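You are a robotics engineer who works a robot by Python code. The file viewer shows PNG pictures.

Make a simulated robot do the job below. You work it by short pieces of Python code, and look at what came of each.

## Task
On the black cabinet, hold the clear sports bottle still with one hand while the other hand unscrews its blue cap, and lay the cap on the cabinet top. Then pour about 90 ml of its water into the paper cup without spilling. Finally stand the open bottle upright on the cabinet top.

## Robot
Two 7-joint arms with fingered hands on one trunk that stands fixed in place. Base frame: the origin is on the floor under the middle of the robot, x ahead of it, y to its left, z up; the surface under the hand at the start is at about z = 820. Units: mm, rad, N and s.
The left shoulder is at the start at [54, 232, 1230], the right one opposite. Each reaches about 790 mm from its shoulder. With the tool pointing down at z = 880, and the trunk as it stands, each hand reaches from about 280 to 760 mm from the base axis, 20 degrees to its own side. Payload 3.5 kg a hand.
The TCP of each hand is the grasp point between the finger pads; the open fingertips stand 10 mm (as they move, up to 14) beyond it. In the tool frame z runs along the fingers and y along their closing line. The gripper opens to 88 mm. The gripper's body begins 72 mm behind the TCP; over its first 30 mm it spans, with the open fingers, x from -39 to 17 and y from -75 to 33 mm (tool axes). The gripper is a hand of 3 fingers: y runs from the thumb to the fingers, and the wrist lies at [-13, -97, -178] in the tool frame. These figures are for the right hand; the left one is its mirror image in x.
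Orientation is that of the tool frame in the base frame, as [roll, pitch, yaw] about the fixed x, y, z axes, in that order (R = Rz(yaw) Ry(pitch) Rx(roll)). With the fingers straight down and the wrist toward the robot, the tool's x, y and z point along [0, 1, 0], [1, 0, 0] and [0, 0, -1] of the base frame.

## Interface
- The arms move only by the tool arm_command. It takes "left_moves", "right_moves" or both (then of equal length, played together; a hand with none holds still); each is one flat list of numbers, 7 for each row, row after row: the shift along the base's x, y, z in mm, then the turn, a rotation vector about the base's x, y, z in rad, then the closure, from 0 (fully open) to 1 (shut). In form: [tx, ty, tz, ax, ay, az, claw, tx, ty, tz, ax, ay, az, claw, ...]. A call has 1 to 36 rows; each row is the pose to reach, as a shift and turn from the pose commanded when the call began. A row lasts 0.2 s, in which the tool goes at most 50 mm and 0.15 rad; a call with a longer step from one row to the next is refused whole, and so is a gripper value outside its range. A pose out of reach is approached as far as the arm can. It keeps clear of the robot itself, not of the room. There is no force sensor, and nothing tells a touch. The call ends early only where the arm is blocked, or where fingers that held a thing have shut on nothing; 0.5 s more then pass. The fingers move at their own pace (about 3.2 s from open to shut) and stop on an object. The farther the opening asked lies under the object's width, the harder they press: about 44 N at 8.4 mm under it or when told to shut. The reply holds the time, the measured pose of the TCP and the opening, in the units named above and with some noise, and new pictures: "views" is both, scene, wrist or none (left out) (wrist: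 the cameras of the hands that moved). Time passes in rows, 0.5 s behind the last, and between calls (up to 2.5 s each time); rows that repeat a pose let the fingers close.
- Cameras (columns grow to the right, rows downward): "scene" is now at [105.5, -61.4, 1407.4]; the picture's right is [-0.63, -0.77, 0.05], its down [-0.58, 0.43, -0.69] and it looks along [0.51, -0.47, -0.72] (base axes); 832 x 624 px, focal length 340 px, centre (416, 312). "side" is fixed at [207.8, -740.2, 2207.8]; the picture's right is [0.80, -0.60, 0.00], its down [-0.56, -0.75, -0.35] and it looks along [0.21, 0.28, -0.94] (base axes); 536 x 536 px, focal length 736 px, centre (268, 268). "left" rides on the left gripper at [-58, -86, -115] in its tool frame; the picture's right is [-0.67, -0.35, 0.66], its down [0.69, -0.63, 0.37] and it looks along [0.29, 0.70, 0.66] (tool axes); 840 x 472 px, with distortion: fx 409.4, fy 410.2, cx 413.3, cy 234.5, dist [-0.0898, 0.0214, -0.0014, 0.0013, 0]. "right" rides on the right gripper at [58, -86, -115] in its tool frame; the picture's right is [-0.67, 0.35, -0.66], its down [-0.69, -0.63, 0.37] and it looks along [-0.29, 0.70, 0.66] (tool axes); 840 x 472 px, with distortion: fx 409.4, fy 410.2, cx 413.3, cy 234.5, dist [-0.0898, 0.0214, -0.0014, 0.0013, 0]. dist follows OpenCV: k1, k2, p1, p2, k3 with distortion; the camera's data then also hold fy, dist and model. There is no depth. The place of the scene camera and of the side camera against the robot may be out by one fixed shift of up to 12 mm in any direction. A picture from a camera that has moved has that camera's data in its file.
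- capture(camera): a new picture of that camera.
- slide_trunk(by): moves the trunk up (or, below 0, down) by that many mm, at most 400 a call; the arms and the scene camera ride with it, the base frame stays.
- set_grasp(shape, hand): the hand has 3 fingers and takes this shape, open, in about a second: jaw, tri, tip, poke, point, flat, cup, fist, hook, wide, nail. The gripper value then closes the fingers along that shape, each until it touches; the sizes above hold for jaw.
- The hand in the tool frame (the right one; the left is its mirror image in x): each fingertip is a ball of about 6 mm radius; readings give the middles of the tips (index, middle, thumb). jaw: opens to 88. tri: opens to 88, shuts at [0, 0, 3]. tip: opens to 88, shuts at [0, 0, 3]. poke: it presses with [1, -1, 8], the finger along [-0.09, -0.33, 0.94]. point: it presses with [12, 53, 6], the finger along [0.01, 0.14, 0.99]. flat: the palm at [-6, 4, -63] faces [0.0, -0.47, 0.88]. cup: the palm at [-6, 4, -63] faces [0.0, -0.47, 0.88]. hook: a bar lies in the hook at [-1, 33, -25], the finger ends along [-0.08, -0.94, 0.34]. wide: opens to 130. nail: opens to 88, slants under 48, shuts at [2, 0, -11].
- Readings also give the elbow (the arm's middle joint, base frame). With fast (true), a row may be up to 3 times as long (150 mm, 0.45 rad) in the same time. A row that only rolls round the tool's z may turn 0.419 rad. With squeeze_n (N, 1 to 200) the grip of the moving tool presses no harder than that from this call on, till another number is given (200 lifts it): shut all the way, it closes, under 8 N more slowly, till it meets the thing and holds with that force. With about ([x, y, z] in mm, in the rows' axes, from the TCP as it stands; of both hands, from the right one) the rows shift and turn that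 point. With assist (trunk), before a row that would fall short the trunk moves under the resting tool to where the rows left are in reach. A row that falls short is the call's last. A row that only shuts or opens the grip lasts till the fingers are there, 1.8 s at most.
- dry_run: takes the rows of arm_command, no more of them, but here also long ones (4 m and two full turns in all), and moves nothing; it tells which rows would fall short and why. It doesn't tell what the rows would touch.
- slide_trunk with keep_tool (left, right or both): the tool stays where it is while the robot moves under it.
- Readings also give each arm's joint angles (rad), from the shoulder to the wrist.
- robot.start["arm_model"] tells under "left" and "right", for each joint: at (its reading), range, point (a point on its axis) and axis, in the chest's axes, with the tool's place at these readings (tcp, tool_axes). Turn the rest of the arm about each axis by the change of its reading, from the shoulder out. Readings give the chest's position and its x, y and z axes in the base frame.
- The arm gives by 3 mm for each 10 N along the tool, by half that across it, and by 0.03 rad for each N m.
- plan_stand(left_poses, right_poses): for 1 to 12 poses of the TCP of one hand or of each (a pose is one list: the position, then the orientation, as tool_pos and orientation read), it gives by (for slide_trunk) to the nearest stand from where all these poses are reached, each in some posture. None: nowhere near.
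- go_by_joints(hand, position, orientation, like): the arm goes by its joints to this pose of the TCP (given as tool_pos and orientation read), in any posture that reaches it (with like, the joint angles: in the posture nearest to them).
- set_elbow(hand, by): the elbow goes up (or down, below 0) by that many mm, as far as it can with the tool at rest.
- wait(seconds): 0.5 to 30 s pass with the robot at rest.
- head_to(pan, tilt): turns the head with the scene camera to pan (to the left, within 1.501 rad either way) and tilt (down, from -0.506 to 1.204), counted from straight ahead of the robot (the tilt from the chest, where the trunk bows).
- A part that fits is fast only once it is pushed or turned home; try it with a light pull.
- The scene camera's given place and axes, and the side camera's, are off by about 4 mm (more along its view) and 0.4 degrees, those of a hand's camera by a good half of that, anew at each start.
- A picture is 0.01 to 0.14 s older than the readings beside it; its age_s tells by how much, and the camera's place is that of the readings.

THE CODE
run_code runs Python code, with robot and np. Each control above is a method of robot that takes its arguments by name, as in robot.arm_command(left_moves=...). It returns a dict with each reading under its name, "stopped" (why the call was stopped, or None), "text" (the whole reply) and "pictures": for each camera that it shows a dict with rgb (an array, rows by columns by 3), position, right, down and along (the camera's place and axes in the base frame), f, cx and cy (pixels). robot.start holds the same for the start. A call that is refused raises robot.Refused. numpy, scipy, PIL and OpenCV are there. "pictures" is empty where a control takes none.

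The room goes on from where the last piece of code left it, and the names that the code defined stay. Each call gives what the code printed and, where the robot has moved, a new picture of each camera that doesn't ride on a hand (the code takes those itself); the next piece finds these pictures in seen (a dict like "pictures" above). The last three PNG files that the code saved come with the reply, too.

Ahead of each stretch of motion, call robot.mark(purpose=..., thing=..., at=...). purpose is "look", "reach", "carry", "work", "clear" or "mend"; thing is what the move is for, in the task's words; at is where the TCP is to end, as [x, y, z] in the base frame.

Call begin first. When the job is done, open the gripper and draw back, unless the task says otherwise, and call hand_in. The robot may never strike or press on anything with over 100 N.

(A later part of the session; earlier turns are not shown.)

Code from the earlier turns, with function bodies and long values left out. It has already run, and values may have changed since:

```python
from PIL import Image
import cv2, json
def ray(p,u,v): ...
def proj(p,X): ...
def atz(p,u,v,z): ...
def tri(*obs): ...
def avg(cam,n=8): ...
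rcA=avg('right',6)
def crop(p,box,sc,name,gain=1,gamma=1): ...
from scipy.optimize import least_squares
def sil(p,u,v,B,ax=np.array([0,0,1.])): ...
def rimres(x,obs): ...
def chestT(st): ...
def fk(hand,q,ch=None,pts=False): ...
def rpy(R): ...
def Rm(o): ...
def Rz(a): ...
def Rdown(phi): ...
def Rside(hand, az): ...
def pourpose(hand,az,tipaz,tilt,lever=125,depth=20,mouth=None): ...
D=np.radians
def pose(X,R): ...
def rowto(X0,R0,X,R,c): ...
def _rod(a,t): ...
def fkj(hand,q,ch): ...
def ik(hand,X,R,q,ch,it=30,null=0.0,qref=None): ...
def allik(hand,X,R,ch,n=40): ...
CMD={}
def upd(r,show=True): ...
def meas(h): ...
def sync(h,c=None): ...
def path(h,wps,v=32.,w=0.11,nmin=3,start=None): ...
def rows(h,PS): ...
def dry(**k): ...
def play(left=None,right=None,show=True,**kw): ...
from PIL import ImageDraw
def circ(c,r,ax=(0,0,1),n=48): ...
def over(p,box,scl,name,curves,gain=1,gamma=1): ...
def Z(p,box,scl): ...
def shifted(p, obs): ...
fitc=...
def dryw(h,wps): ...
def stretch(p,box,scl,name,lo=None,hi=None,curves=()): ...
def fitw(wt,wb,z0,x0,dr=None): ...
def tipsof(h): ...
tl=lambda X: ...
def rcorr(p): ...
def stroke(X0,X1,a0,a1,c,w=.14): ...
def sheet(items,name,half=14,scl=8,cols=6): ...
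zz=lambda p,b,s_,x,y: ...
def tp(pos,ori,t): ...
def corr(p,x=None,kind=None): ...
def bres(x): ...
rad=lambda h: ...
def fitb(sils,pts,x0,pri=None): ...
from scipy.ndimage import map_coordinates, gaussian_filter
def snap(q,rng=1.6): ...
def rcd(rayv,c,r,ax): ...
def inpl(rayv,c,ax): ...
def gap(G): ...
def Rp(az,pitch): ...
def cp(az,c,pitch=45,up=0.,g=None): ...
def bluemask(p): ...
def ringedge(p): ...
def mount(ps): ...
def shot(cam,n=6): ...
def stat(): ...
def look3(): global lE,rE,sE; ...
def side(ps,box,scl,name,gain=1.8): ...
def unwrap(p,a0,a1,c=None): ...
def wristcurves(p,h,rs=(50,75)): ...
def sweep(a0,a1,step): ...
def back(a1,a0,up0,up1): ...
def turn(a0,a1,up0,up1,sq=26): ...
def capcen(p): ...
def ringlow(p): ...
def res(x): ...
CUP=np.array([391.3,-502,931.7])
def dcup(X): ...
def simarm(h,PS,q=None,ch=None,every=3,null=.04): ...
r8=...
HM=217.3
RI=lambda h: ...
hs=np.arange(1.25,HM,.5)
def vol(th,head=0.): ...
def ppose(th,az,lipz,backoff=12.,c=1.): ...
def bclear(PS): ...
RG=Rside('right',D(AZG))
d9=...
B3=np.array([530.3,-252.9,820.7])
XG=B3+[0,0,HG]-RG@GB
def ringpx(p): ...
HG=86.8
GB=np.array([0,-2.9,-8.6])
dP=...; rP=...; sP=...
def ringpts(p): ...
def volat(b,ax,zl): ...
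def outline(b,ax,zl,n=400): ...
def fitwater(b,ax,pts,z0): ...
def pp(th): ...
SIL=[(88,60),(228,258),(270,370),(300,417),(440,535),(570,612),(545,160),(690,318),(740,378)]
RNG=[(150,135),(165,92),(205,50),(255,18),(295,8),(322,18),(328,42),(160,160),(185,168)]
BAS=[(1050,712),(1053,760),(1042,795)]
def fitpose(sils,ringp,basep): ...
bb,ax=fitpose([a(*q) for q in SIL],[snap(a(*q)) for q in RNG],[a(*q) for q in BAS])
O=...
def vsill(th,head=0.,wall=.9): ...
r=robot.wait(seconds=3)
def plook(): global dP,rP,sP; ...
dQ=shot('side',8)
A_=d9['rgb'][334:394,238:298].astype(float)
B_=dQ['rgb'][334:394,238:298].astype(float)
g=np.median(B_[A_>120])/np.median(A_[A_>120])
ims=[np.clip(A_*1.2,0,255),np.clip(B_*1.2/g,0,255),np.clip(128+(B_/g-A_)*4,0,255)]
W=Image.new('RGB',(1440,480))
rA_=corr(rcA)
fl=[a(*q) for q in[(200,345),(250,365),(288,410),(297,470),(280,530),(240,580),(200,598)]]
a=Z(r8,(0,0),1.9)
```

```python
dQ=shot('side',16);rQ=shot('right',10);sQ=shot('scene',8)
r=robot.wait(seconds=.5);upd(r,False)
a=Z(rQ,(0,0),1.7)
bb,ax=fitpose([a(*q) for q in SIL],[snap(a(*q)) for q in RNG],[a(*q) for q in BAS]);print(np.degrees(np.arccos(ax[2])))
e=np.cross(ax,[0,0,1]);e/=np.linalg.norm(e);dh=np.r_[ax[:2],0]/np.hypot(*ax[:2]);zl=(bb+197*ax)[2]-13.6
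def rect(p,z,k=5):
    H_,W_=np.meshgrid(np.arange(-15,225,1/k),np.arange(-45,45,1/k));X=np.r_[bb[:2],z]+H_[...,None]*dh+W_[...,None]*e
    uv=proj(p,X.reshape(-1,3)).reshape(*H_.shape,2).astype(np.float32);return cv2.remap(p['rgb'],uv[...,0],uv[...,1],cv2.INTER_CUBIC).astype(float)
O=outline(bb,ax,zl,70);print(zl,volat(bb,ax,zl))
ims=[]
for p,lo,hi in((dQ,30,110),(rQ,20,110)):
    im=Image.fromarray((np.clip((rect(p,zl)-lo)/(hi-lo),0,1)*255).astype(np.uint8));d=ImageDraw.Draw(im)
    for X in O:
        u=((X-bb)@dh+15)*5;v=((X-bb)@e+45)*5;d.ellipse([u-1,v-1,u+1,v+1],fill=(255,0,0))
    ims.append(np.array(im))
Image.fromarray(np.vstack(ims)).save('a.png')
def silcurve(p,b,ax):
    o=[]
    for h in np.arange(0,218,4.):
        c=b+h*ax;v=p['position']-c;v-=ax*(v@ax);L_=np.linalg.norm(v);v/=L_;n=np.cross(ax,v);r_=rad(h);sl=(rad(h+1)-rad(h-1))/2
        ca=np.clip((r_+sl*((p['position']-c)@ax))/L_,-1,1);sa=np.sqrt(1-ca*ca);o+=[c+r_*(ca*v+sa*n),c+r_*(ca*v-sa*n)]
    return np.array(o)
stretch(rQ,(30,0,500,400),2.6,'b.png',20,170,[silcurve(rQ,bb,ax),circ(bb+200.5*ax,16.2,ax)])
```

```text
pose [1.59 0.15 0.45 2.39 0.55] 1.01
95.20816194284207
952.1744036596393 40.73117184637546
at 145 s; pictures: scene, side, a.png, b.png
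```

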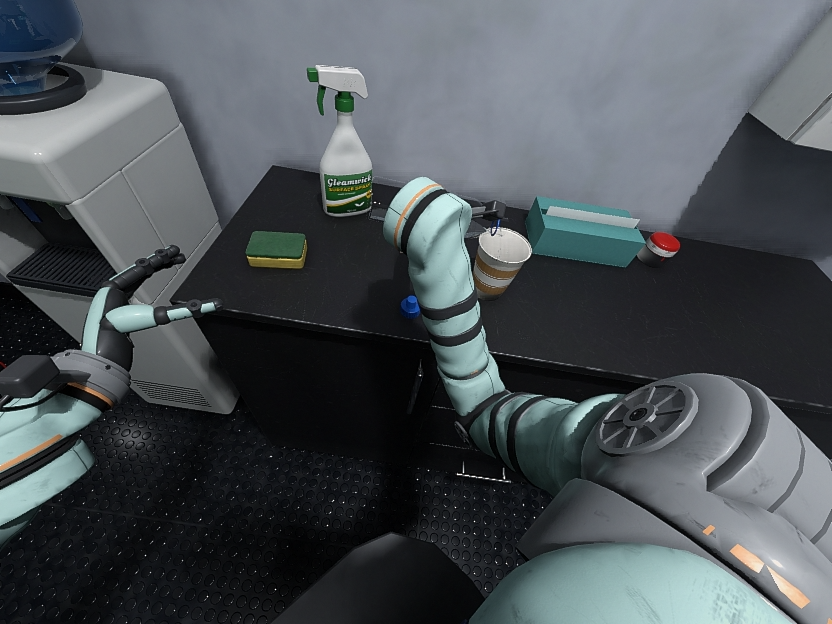

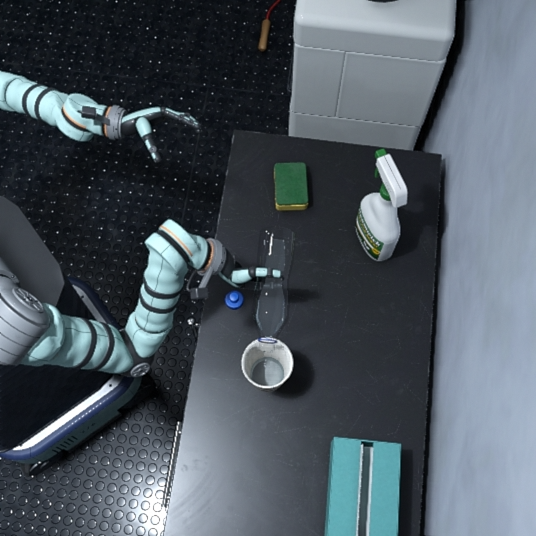

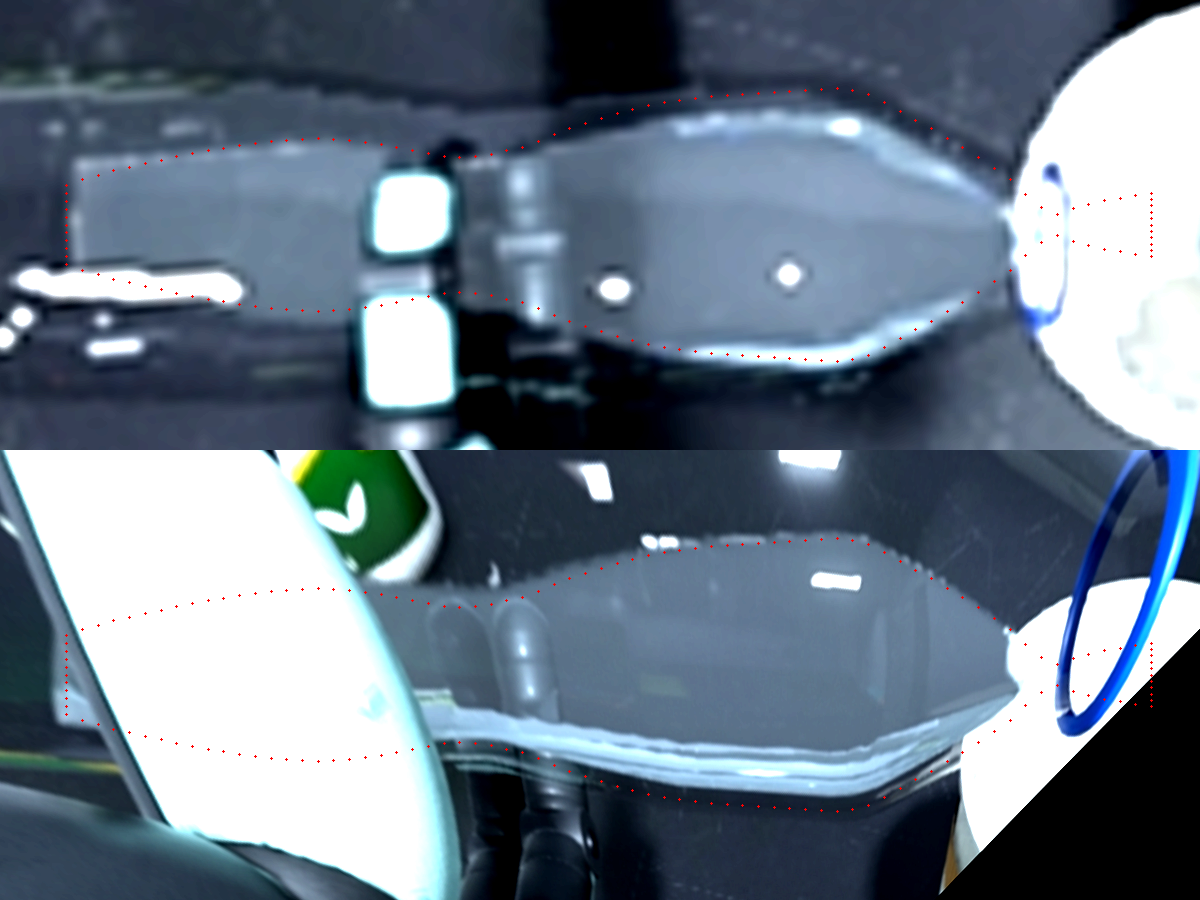

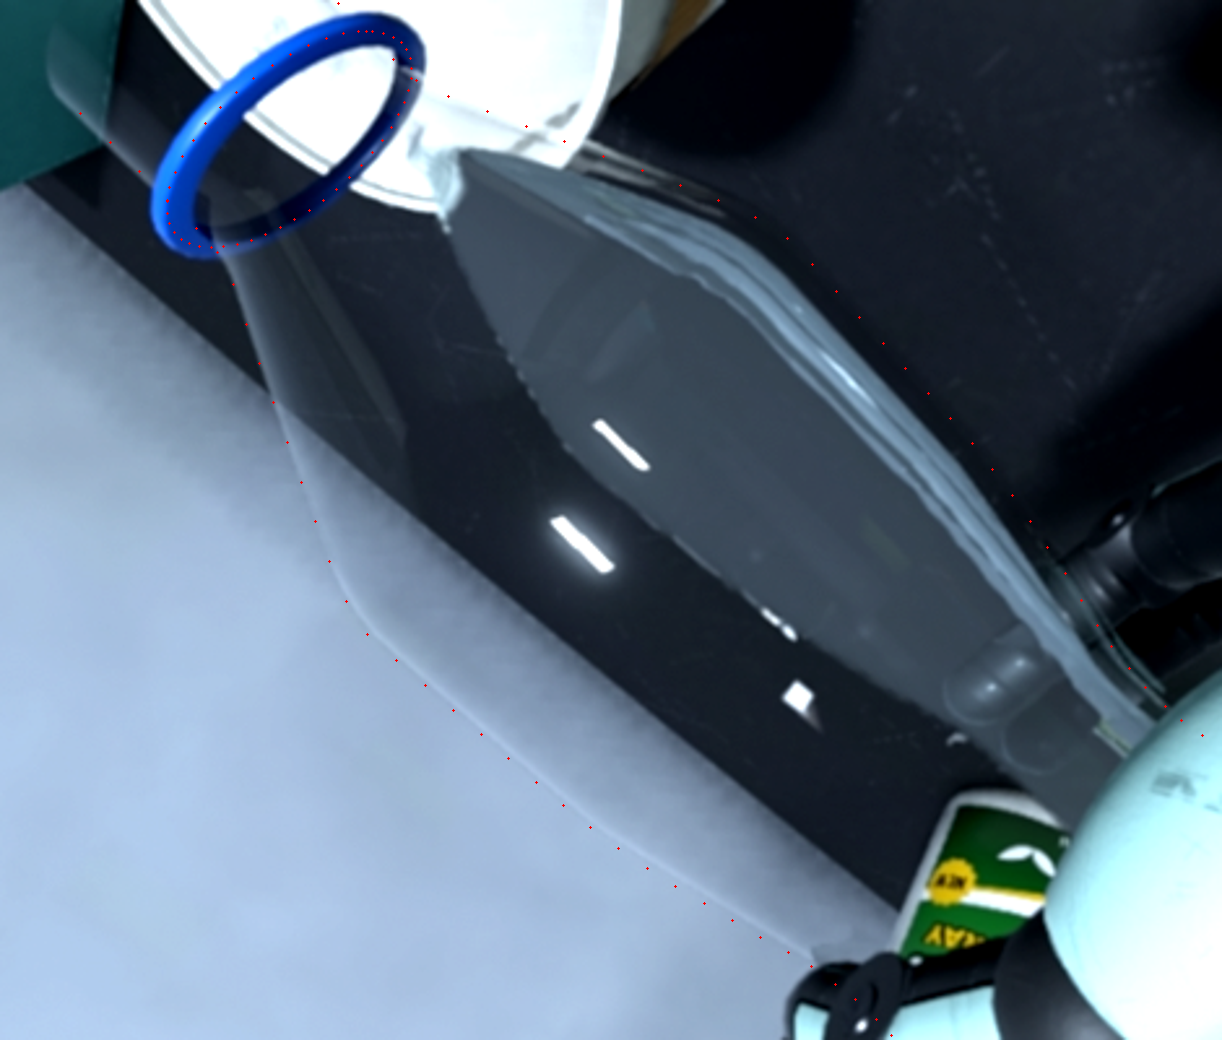

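```python
def radial(img,c,r0,r1,angs,sign):
    out=[];rr=np.arange(r0,r1,.05)
    for an in D(np.array(angs,float)):
        pr=np.mean([map_coordinates(img,[c[1]-rr*np.sin(an+d),c[0]+rr*np.cos(an+d)],order=3) for d in np.linspace(-.08,.08,5)],0)
        k=np.argmax(sign*np.gradient(pr));out.append([c[0]+rr[k]*np.cos(an),c[1]-rr[k]*np.sin(an)])
    return np.array(out)
def cfit(Q):
    f=least_squares(lambda x:np.linalg.norm(Q-x[:2],axis=1)-x[2],[267,373,16],loss='soft_l1',f_scale=.15);return f.x.round(2),np.std(f.fun).round(2),'top',round(f.x[1]-f.x[2],2)
E_=d9['rgb'].astype(float).mean(2);Wq=dQ['rgb'].astype(float);tint=(Wq[...,2]-Wq[...,0])/(Wq.mean(2)+10)
Qf=np.vstack([radial(E_,(267,375),13,17.5,range(105,200,10),1),radial(E_,(267,375),13,17.5,range(25,95,10),-1)]);print('floor',cfit(Qf))
Qw=radial(tint,(267,373.5),14.5,19.5,range(-10,190,10),-1);print('water tint',cfit(Qw))
Qw2=radial(Wq.mean(2),(267,373.5),15.8,19.5,range(-10,190,10),1);print('water lum',cfit(Qw2))
Qr=radial(E_,(267,362),24,29,range(-10,200,10),-1);print('rim',cfit(Qr),cfit(radial(Wq.mean(2),(267,362),24,29,list(range(-10,60,10))+list(range(130,200,10)),-1)))
for z in(822,826): print(z,fitc([(d9,*q) for q in Qf],z))
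for z in(835,840,845,850): print(z,fitc([(d9,*q) for q in Qw],z))
print(fitc([(d9,*q) for q in Qr],930.5))
im=Image.fromarray((np.clip((tint[334:394,238:298]+.05)/.22,0,1)*255).astype(np.uint8)).resize((720,720),Image.BICUBIC);im.save('a.png')
stretch(corr(rcA),(200,360,330,472),8,'b.png',0,220,[circ(np.r_[CUP[:2]+[1,-1],824],29),circ(CUP+[1,-1,0],45.9)])
stretch(r8,(440,0,700,190),4.5,'c.png',0,200,[circ(np.r_[CUP[:2],820],30),circ(np.r_[CUP[:2],850],33.8)])
```

```text
floor (array([266.88, 375.72,  15.26]), np.float64(0.08), 'top', np.float64(360.46))
water tint (array([266.73, 373.78,  16.64]), np.float64(0.22), 'top', np.float64(357.14))
water lum (array([266.79, 373.79,  16.82]), np.float64(0.28), 'top', np.float64(356.96))
rim (array([266.78, 362.78,  25.85]), np.float64(0.12), 'top', np.float64(336.94)) (array([266.79, 362.59,  25.82]), np.float64(0.06), 'top', np.float64(336.77))
822 (array([ 390.92, -502.56,   29.14]), np.float64(0.47))
826 (array([ 390.38, -503.26,   29.06]), np.float64(0.47))
835 (array([ 391.48, -501.43,   31.34]), np.float64(0.84))
840 (array([ 390.81, -502.31,   31.22]), np.float64(0.84))
845 (array([ 390.13, -503.19,   31.11]), np.float64(0.84))
850 (array([ 389.45, -504.08,   31.  ]), np.float64(0.83))
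(array([ 390.84, -502.17,   45.79]), np.float64(0.41))
at 145 s; pictures: a.png, b.png, c.png
```

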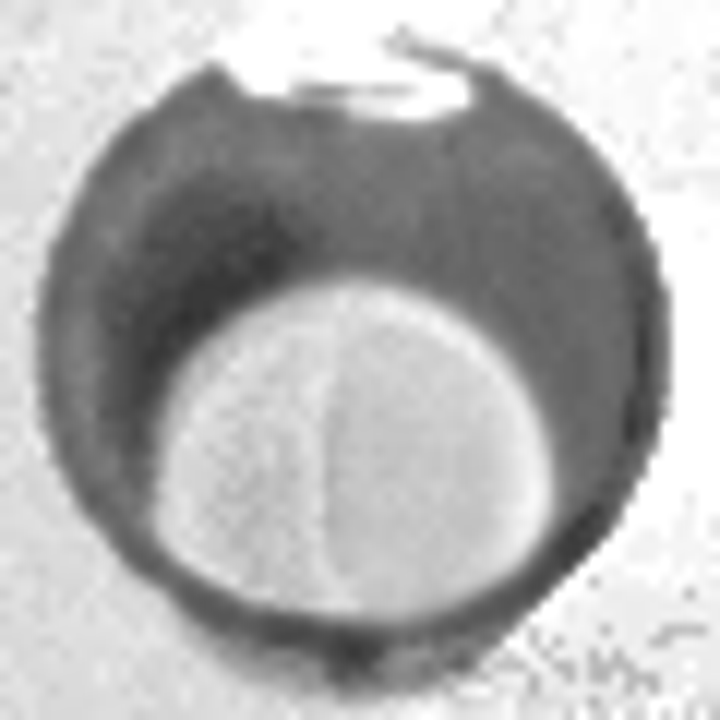

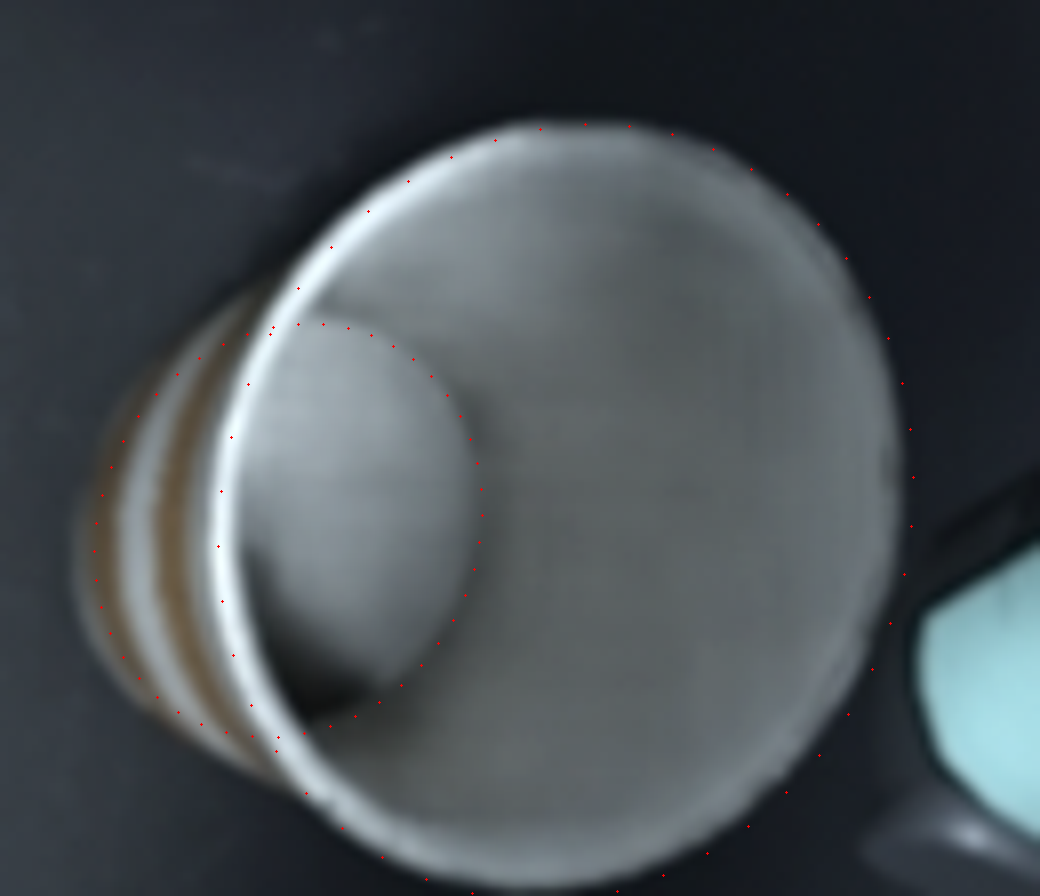

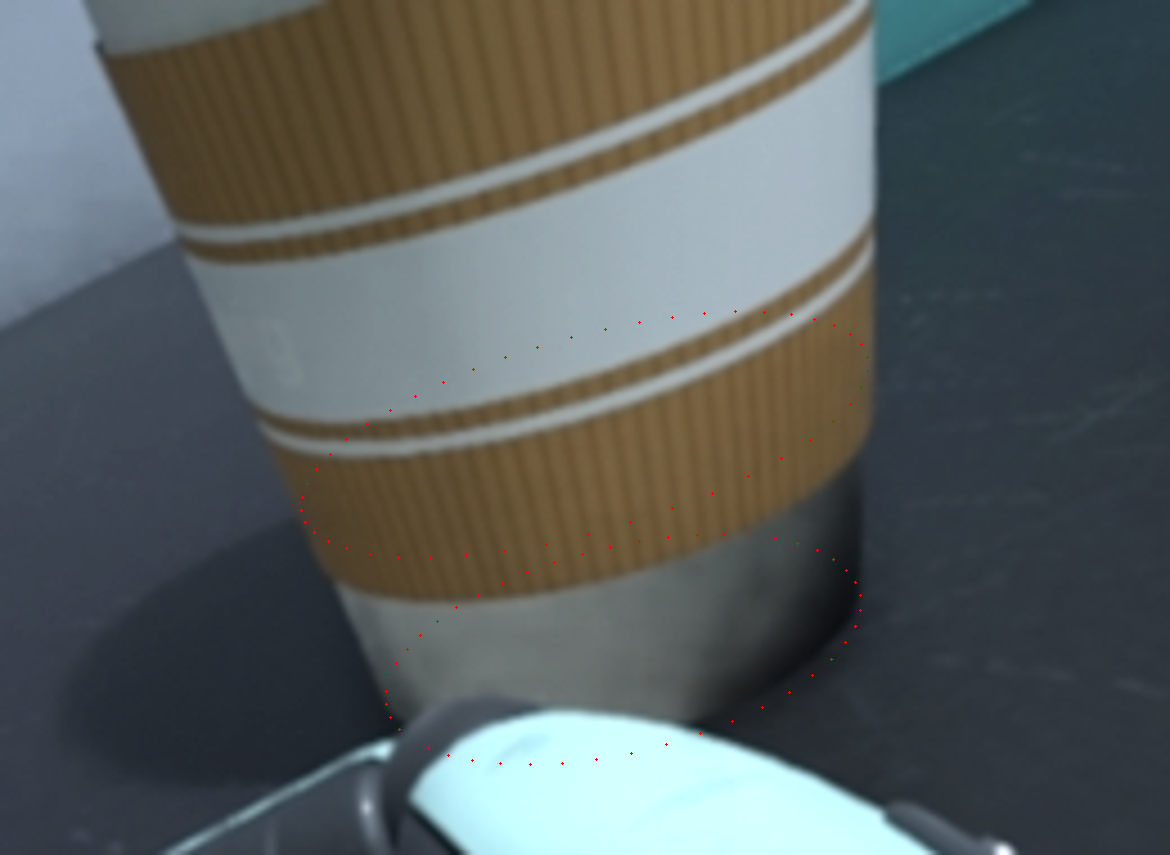

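```python
dOld=dQ
r=play(right=[pp(t) for t in(94.1,94.4,94.7,94.9,95.1)],show=False)
r=robot.wait(seconds=3);upd(r,False);stat();print(np.degrees(np.arccos(meas('right')[1][2,0])))
rQ=shot('right',3);sQ=shot('scene',2);dQ=shot('side',10)
def cuplevel(p):
    Wq=p['rgb'].astype(float);tint=(Wq[...,2]-Wq[...,0])/(Wq.mean(2)+10)
    print('water tint',cfit(radial(tint,(267,373.),15,20.5,range(-10,190,10),-1)),'rim',cfit(radial(Wq.mean(2),(267,362),24,29,list(range(-10,60,10))+list(range(130,200,10)),-1)))
cuplevel(dQ);print(ringpx(rQ))
a=Z(rQ,(0,0),1.7)
bb,ax=fitpose([a(*q) for q in SIL],[snap(a(*q)) for q in RNG],[a(*q) for q in BAS]);print(np.degrees(np.arccos(ax[2])))
def rectshow():
    global e,dh,zl
    e=np.cross(ax,[0,0,1]);e/=np.linalg.norm(e);dh=np.r_[ax[:2],0]/np.hypot(*ax[:2]);zl=(bb+197*ax)[2]-13.6
    O=outline(bb,ax,zl,70);print(zl,volat(bb,ax,zl));ims=[]
    for p,lo,hi in((dQ,30,110),(rQ,20,110)):
        im=Image.fromarray((np.clip((rect(p,zl)-lo)/(hi-lo),0,1)*255).astype(np.uint8));d=ImageDraw.Draw(im)
        for X in O:
            u=((X-bb)@dh+15)*5;v=((X-bb)@e+45)*5;d.ellipse([u-1,v-1,u+1,v+1],fill=(255,0,0))
        ims.append(np.array(im))
    Image.fromarray(np.vstack(ims)).save('a.png')
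rectshow();side([d9,dOld,dQ],(238,334,298,394),8,'b.png',1.1)
stretch(sQ,(400,190,580,340),6,'c.png',10,110)
```

```text
right err [ 0.68 -0.61 -0.76] [-0.004, 0.002, 0.002] None
152.2 None R [492.8, -403.5, 974.8] 45.5 [[4.5, 26.1, 2.9], [-10.3, 28.1, 2.9], [1.2, -31.9, 1.2]] 
    L [505.4, -70.8, 982.1] 86.1 [[-5.0, 49.0, 1.9], [9.1, 50.5, 2.6], [-0.3, -49.5, 0.6]]
94.870141258612
water tint (array([266.7 , 372.84,  17.  ]), np.float64(0.11), 'top', np.float64(355.85)) rim (array([266.78, 362.62,  25.82]), np.float64(0.07), 'top', np.float64(336.8))
[ 87   6 190  98]
pose [1.61 0.13 0.45 2.46 0.55] 1.02
96.27672697688949
951.7710457388783 30.793594360973767
at 155 s; pictures: scene, side, a.png, b.png, c.png
```

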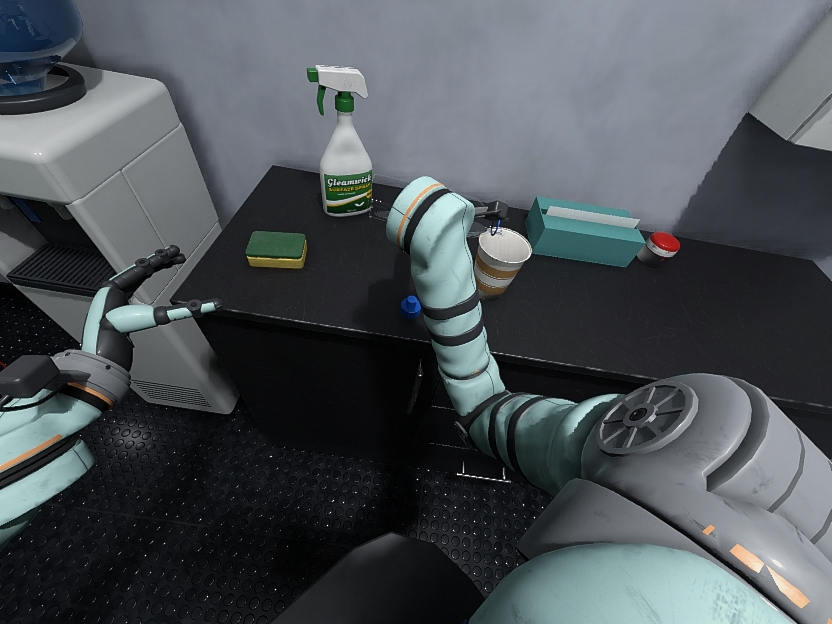

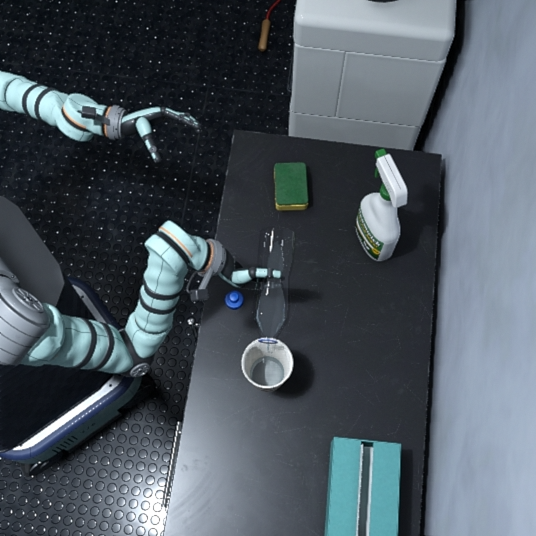

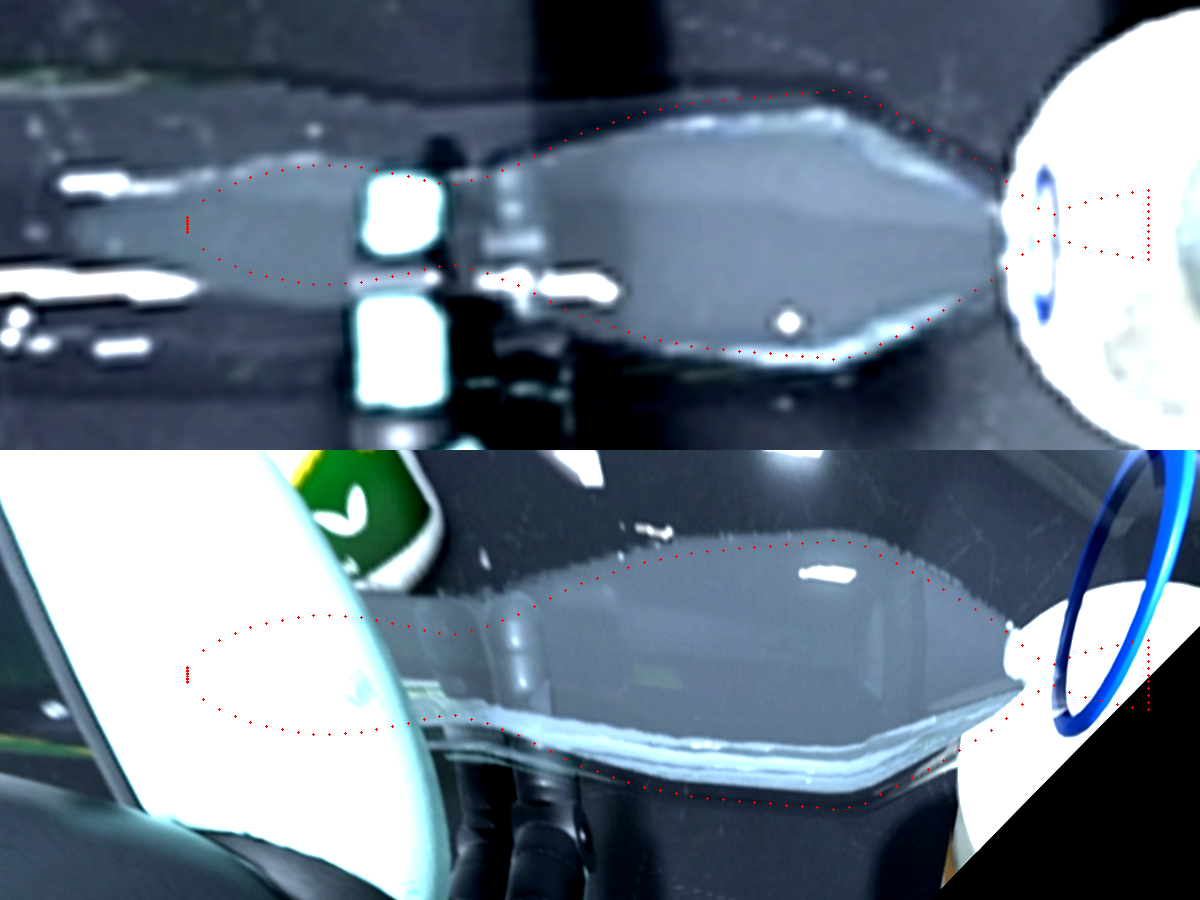

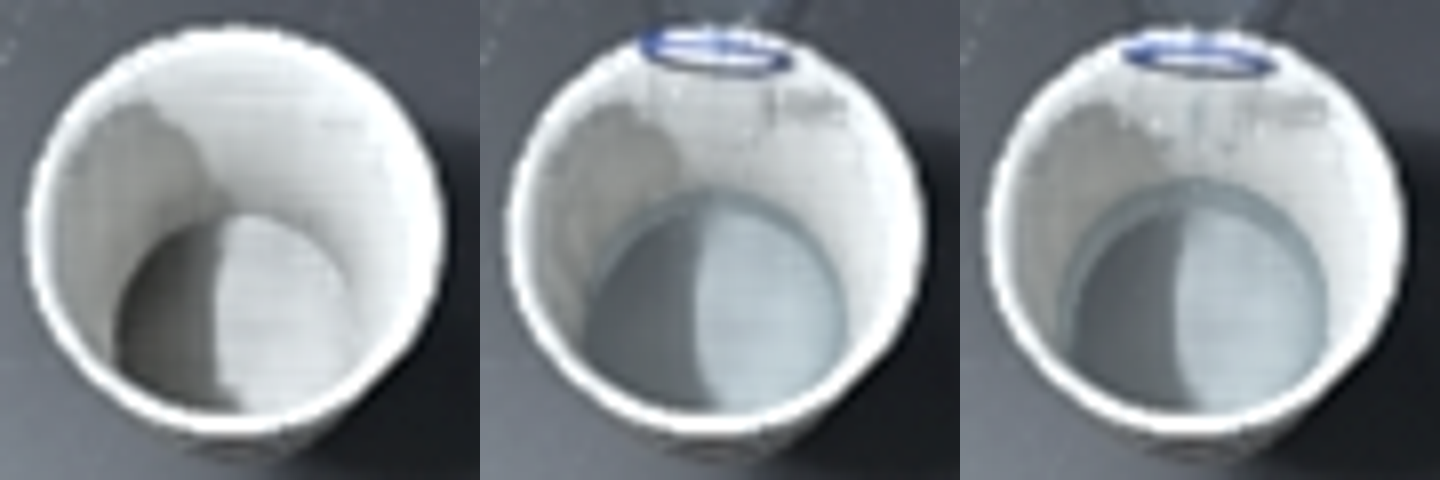

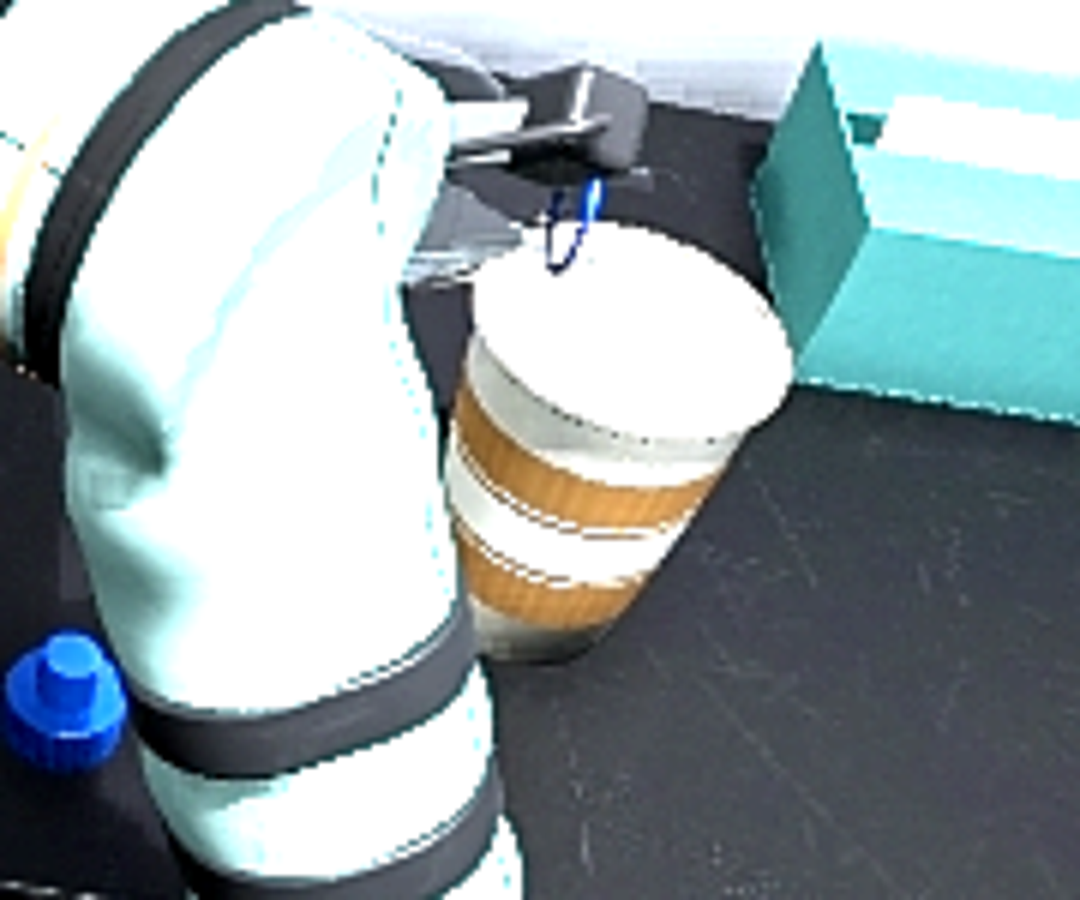

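```python
for i in range(3):
    dQ=shot('side',6);cuplevel(dQ)
rQ=shot('right',4);rectshow()
```

```text
water tint (array([266.69, 372.84,  17.14]), np.float64(0.13), 'top', np.float64(355.7)) rim (array([266.78, 362.62,  25.82]), np.float64(0.07), 'top', np.float64(336.8))
water tint (array([266.65, 372.74,  17.11]), np.float64(0.1), 'top', np.float64(355.63)) rim (array([266.78, 362.62,  25.82]), np.float64(0.07), 'top', np.float64(336.8))
water tint (array([266.73, 372.7 ,  17.1 ]), np.float64(0.11), 'top', np.float64(355.6)) rim (array([266.78, 362.62,  25.82]), np.float64(0.07), 'top', np.float64(336.8))
951.7710457388783 30.793594360973767
at 164 s; pictures: a.png
```

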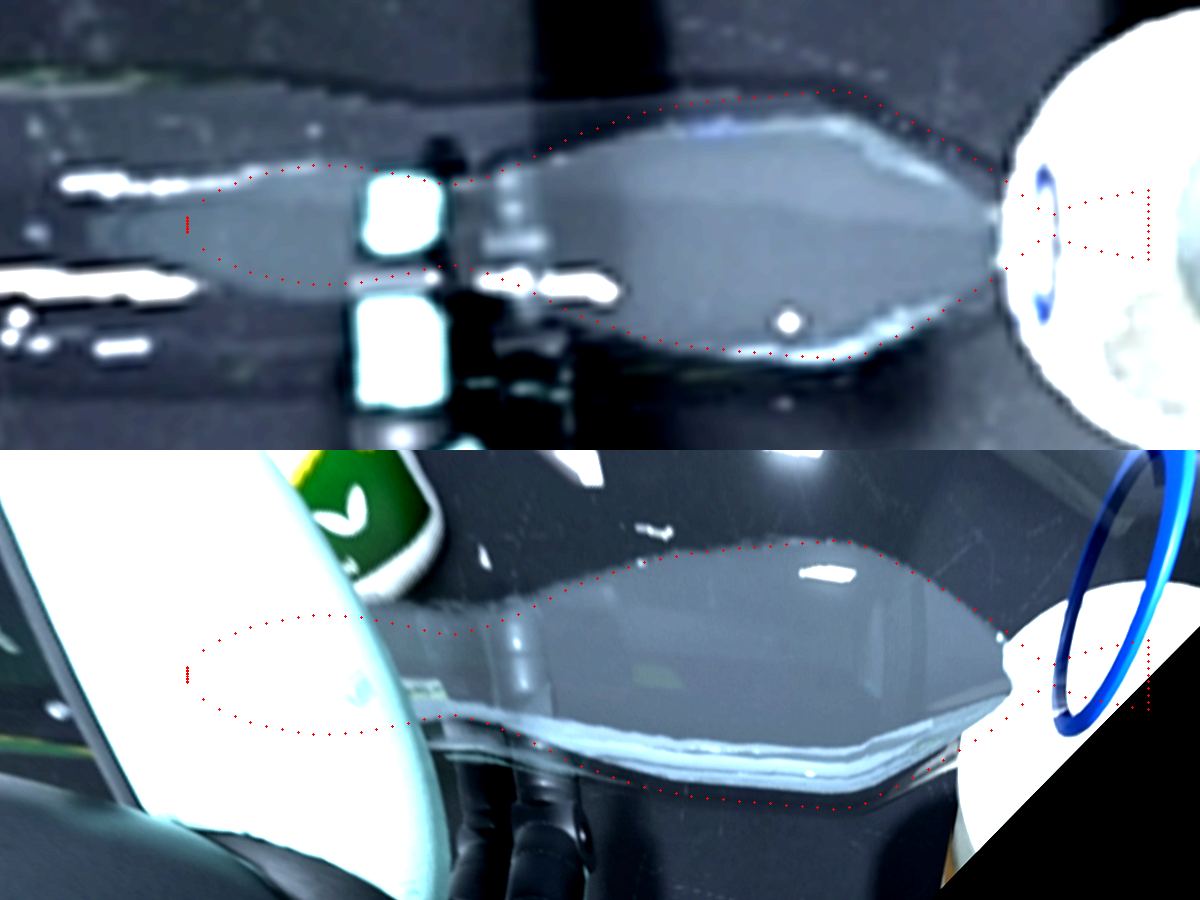

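```python
print(CMD['right'])
print(XG,RG,B3)
ps=shot('side',6)
print(cuplevel(ps))
pr=shot('right',4)
from PIL import Image
Image.fromarray(np.clip(pr['rgb'],0,255).astype(np.uint8)).save('r.png')
pc=shot('scene',4)
Image.fromarray(np.clip(pc['rgb'],0,255).astype(np.uint8)).save('sc.png')
```

```text
[array([ 492.02, -402.99,  975.56]), array([[-0.67,  0.06,  0.74],
       [-0.74,  0.07, -0.67],
       [-0.09, -1.  ,  0.  ]]), 1.0]
[ 536.45 -253.55  906.7 ] [[ 0.    0.14  0.99]
 [ 0.   -0.99  0.14]
 [ 1.    0.    0.  ]] [ 530.3 -252.9  820.7]
water tint (array([266.72, 372.59,  17.17]), np.float64(0.08), 'top', np.float64(355.42)) rim (array([266.78, 362.62,  25.82]), np.float64(0.07), 'top', np.float64(336.8))
None
at 169 s; pictures: r.png, sc.png
```

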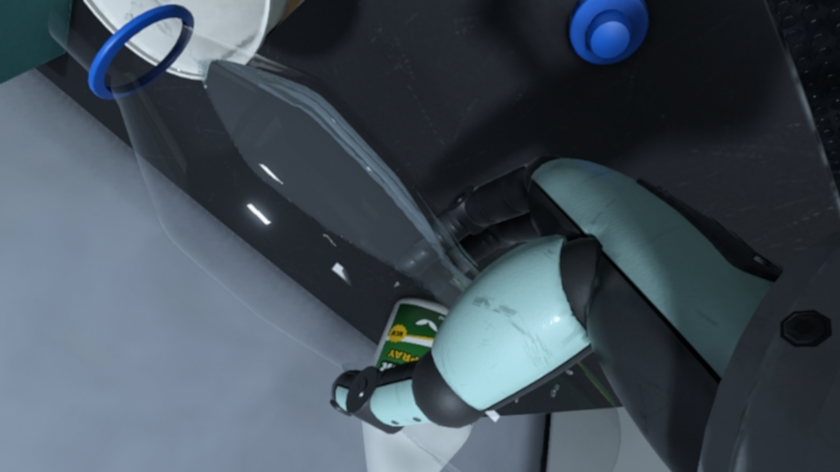

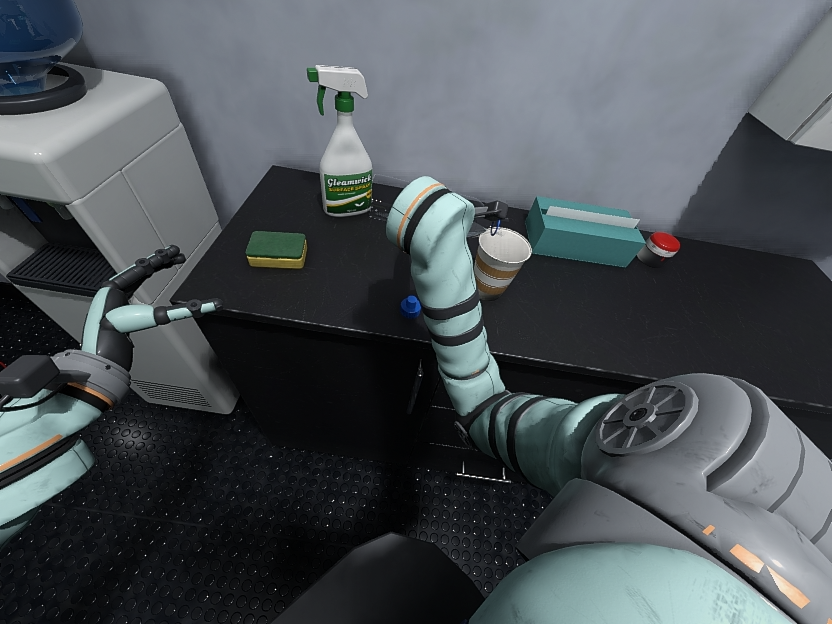

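```python
PS=[pp(t) for t in (95.3,95.55,95.8)]
robot.mark(purpose="work",thing="pour water from the sports bottle into the paper cup",at=[float(a) for a in PS[-1][0]])
r=play(right=PS,show=False)
r=robot.wait(seconds=2.0);upd(r,False)
ps=shot('side',6)
cuplevel(ps)
pr=shot('right',4)
Image.fromarray(np.clip(pr['rgb'],0,255).astype(np.uint8)).save('r.png')
stretch(ps,(230,325,305,400),9,'cup.png')
```

```text
right err [ 2.47  0.6  -0.53] [0.004, -0.001, 0.001] None
water tint (array([266.74, 372.5 ,  17.28]), np.float64(0.09), 'top', np.float64(355.22)) rim (array([266.79, 362.59,  25.82]), np.float64(0.06), 'top', np.float64(336.77))
at 175 s; pictures: scene, side, r.png, cup.png
```

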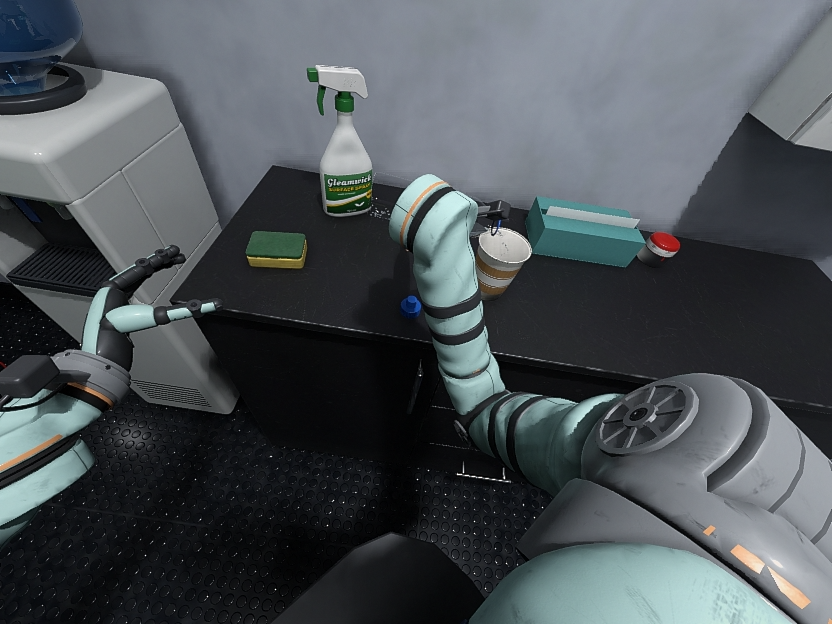

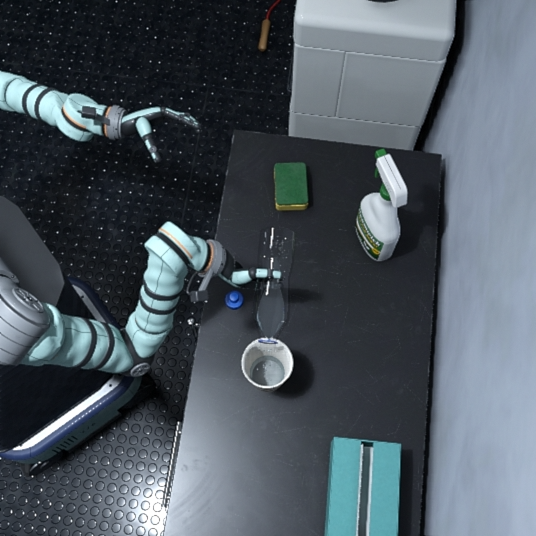

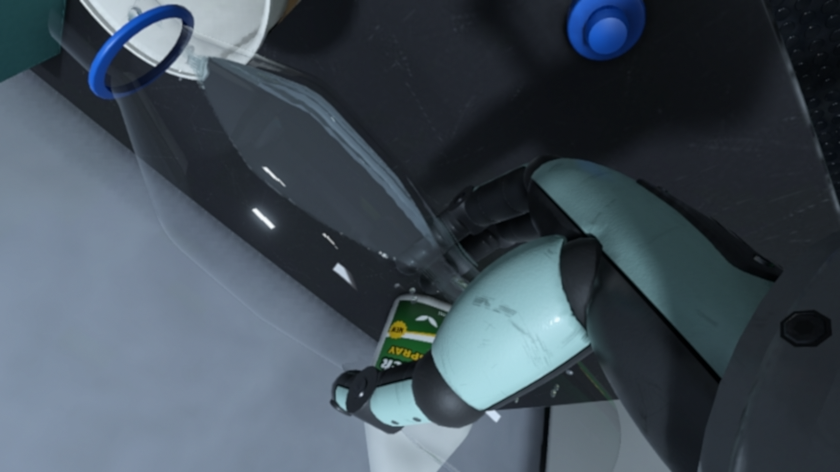

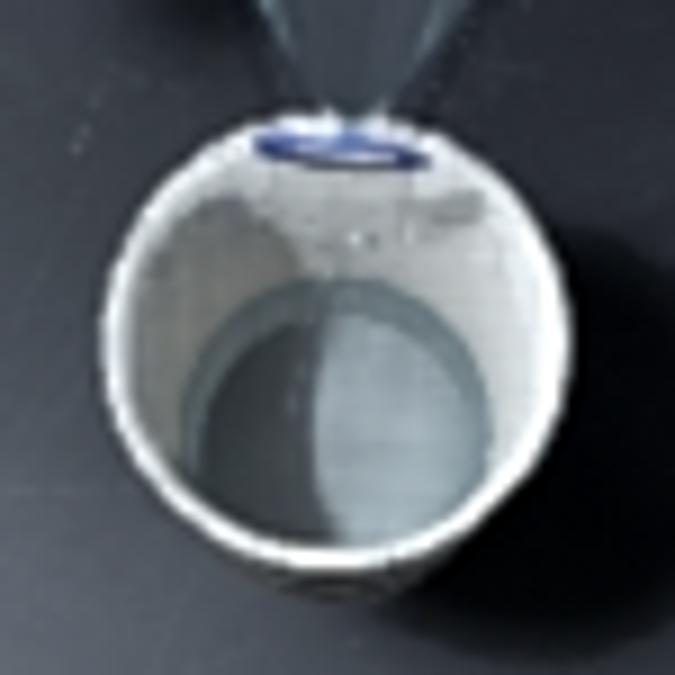

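```python
ps=shot('side',4)
cuplevel(ps)
XF=XG+np.array([4.,-12,0.3])
PS1=[pp(t) for t in (94.5,92,88.5,84.5,80.3,76)]
PS2=path('right',[(XF+[0,-6,24],RG,1),(XF,RG,1)],v=14,w=.085,start=PS1[-1])
print(len(PS1),len(PS2))
print(bclear(PS1+PS2))
dry(right=PS1+PS2)
for X,R,c in PS1+PS2:
    b0=X+R@GB-HG*R[:,0]
    print(X.round(1),b0.round(1),np.degrees(np.arccos(R[2,0])).round(1))
print(GB,HG,HM)
```

```text
water tint (array([266.77, 372.48,  17.42]), np.float64(0.1), 'top', np.float64(355.06)) rim (array([266.79, 362.59,  25.82]), np.float64(0.06), 'top', np.float64(336.78))
6 23
[(18, 131), (17, 123), (16, 111), (18, 101), (19, 91), (20, 81), (24, 79), (32, 76), (44, 71), (56, 66), (69, 61), (81, 57), (92, 52), (104, 48), (115, 45), (125, 41), (134, 38), (141, 35), (148, 33), (154, 30), (161, 29), (169, 27), (177, 26), (183, 25), (190, 25), (196, 24), (198, 16), (198, 5), (198, 0)]
DRY every row is in reach
[ 492.2 -402.8  974.4] [ 543.5 -332.9  984.1] 94.5
[ 492.7 -402.2  969.8] [ 544.3 -332.1  975.8] 92.0
[ 493.2 -401.7  963.4] [ 544.9 -331.4  964. ] 88.5
[ 493.4 -401.5  959.1] [ 545.  -331.3  953.7] 84.5
[ 493.1 -401.8  955.1] [ 544.3 -332.1  943.4] 80.3
[ 492.3 -402.7  951.1] [ 542.7 -333.8  932.9] 76.0
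[ 493.9 -399.3  951.1] [ 543.3 -330.3  931. ] 74.8
[ 497.  -392.8  951.1] [ 544.3 -323.4  927.1] 72.3
[ 501.5 -383.2  951. ] [ 545.6 -313.9  921.4] 68.5
[ 505.7 -374.   950.8] [ 546.5 -305.3  915.6] 64.7
[ 509.7 -365.2  950.5] [ 547.1 -297.6  909.9] 60.8
[ 513.5 -356.7  950.1] [ 547.4 -290.7  904.2] 56.9
[ 517.1 -348.6  949.7] [ 547.5 -284.6  898.7] 53.0
[ 520.4 -340.8  949.1] [ 547.3 -279.4  893.2] 49.1
[ 523.5 -333.4  948.4] [ 546.8 -275.   887.9] 45.1
[ 526.4 -326.3  947.6] [ 546.2 -271.4  882.8] 41.1
[ 529.  -319.6  946.7] [ 545.3 -268.5  877.9] 37.1
[ 531.3 -313.1  945.6] [ 544.3 -266.3  873.2] 33.1
[ 533.4 -307.   944.4] [ 543.1 -264.7  868.7] 29.1
[ 535.2 -301.2  943.1] [ 541.8 -263.8  864.4] 25.0
[ 536.7 -295.6  941.5] [ 540.4 -263.6  860.5] 21.0
[ 538.  -290.4  939.9] [ 538.8 -263.8  856.7] 16.9
[ 539.1 -285.4  938. ] [ 537.2 -264.6  853.3] 12.8
[ 539.8 -280.7  936. ] [ 535.4 -265.8  850.1] 8.8
[ 540.3 -276.3  933.8] [ 533.6 -267.5  847.2] 4.7
[ 540.4 -272.1  931.4] [ 531.8 -269.6  844.6] 0.6
[ 540.5 -268.5  922.8] [ 531.5 -266.9  836. ] nan
[ 540.5 -266.5  912.1] [ 531.5 -264.8  825.3] nan
[ 540.5 -265.6  907. ] [ 531.5 -263.9  820.2] nan
[ 0.  -2.9 -8.6] 86.8 217.3
at 180 s; pictures: scene, side
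```

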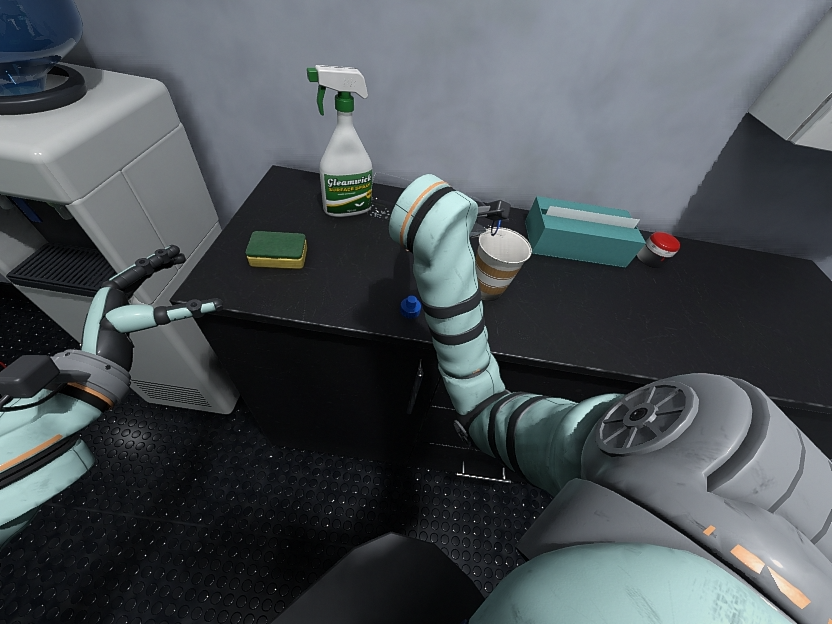

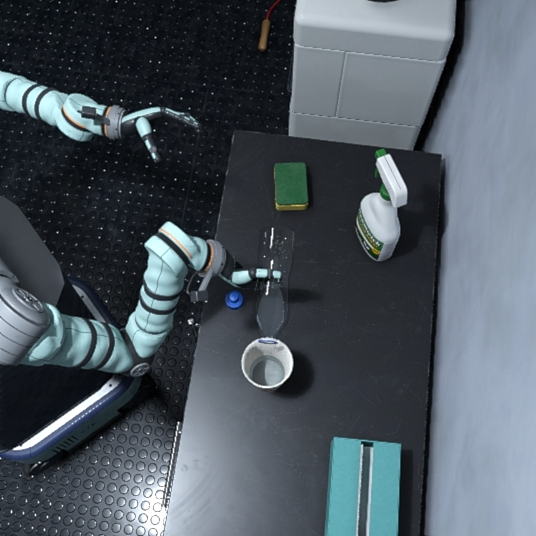

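```python
XF=XG+np.array([4.,-12,0.0])
PS1=[pp(t) for t in (94.5,92,88.5,84.5,80.3,76)]
PS2=path('right',[(XF+[0,-6,24],RG,1),(XF,RG,1)],v=14,w=.085,start=PS1[-1])
PS2=PS2[:-3]+[(XF+np.array(d),RG,1.) for d in ([0,-3.5,18],[0,-1.5,11.5],[0,-.4,6],[0,0,2.3],[0,0,0])]
if dry(right=PS1+PS2):
    robot.mark(purpose="carry",thing="open sports bottle: tilt back and stand it upright on the cabinet top",at=[float(a) for a in XF])
    r=play(right=PS1+PS2,show=True)
    pr=shot('right',6)
    Image.fromarray(np.clip(pr['rgb'],0,255).astype(np.uint8)).save('r.png')
    stretch(pr,(415,340,635,472),5.4,'lvl.png')
    ps=shot('side',6);cuplevel(ps)
```

```text
DRY every row is in reach
clock: 189.0
left_tool_pos: [505.2, -70.8, 982.3]
left_orientation: [-1.86, 1.565, 2.959]
left_width: 86.1
left_shape: jaw
left_fingertips: [[-5.0, 49.0, 1.9], [9.1, 50.5, 2.6], [-0.3, -49.5, 0.6]]
left_joint angles: [0.805, 0.548, -0.782, 2.037, 0.152, -0.63, 2.541]
left_elbow: [273.4, 348.2, 891.5]
right_tool_pos: [540.9, -264.8, 908.7]
right_orientation: [-0.989, -1.57, -2.012]
right_width: 45.5
right_shape: jaw
right_fingertips: [[4.5, 26.1, 2.9], [-10.3, 28.1, 2.9], [0.6, -32.9, 2.9]]
right_joint angles: [0.403, 0.705, -0.628, 2.114, 1.751, 1.738, -0.733]
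right_elbow: [166.6, -410.7, 864.3]
right joints allow a turn about the tool's z of: [2.094, -6.283]
trunk travel left (down, up): [-182.0, 273.0]
chest position: [32.7, 0.1, 1102.0]
chest axes: [[0.98, 0.0001, -0.1989], [0.0, 1.0, 0.0004], [0.1989, -0.0004, 0.98]]
head pan, tilt: [-0.689, 0.737]
right err [0.45 0.75 2.  ] [0.001, -0.0, 0.001] None
water tint (array([266.71, 372.38,  17.33]), np.float64(0.25), 'top', np.float64(355.05)) rim (array([266.79, 362.61,  25.81]), np.float64(0.06), 'top', np.float64(336.8))
at 189 s; pictures: scene, side, r.png, lvl.png
```

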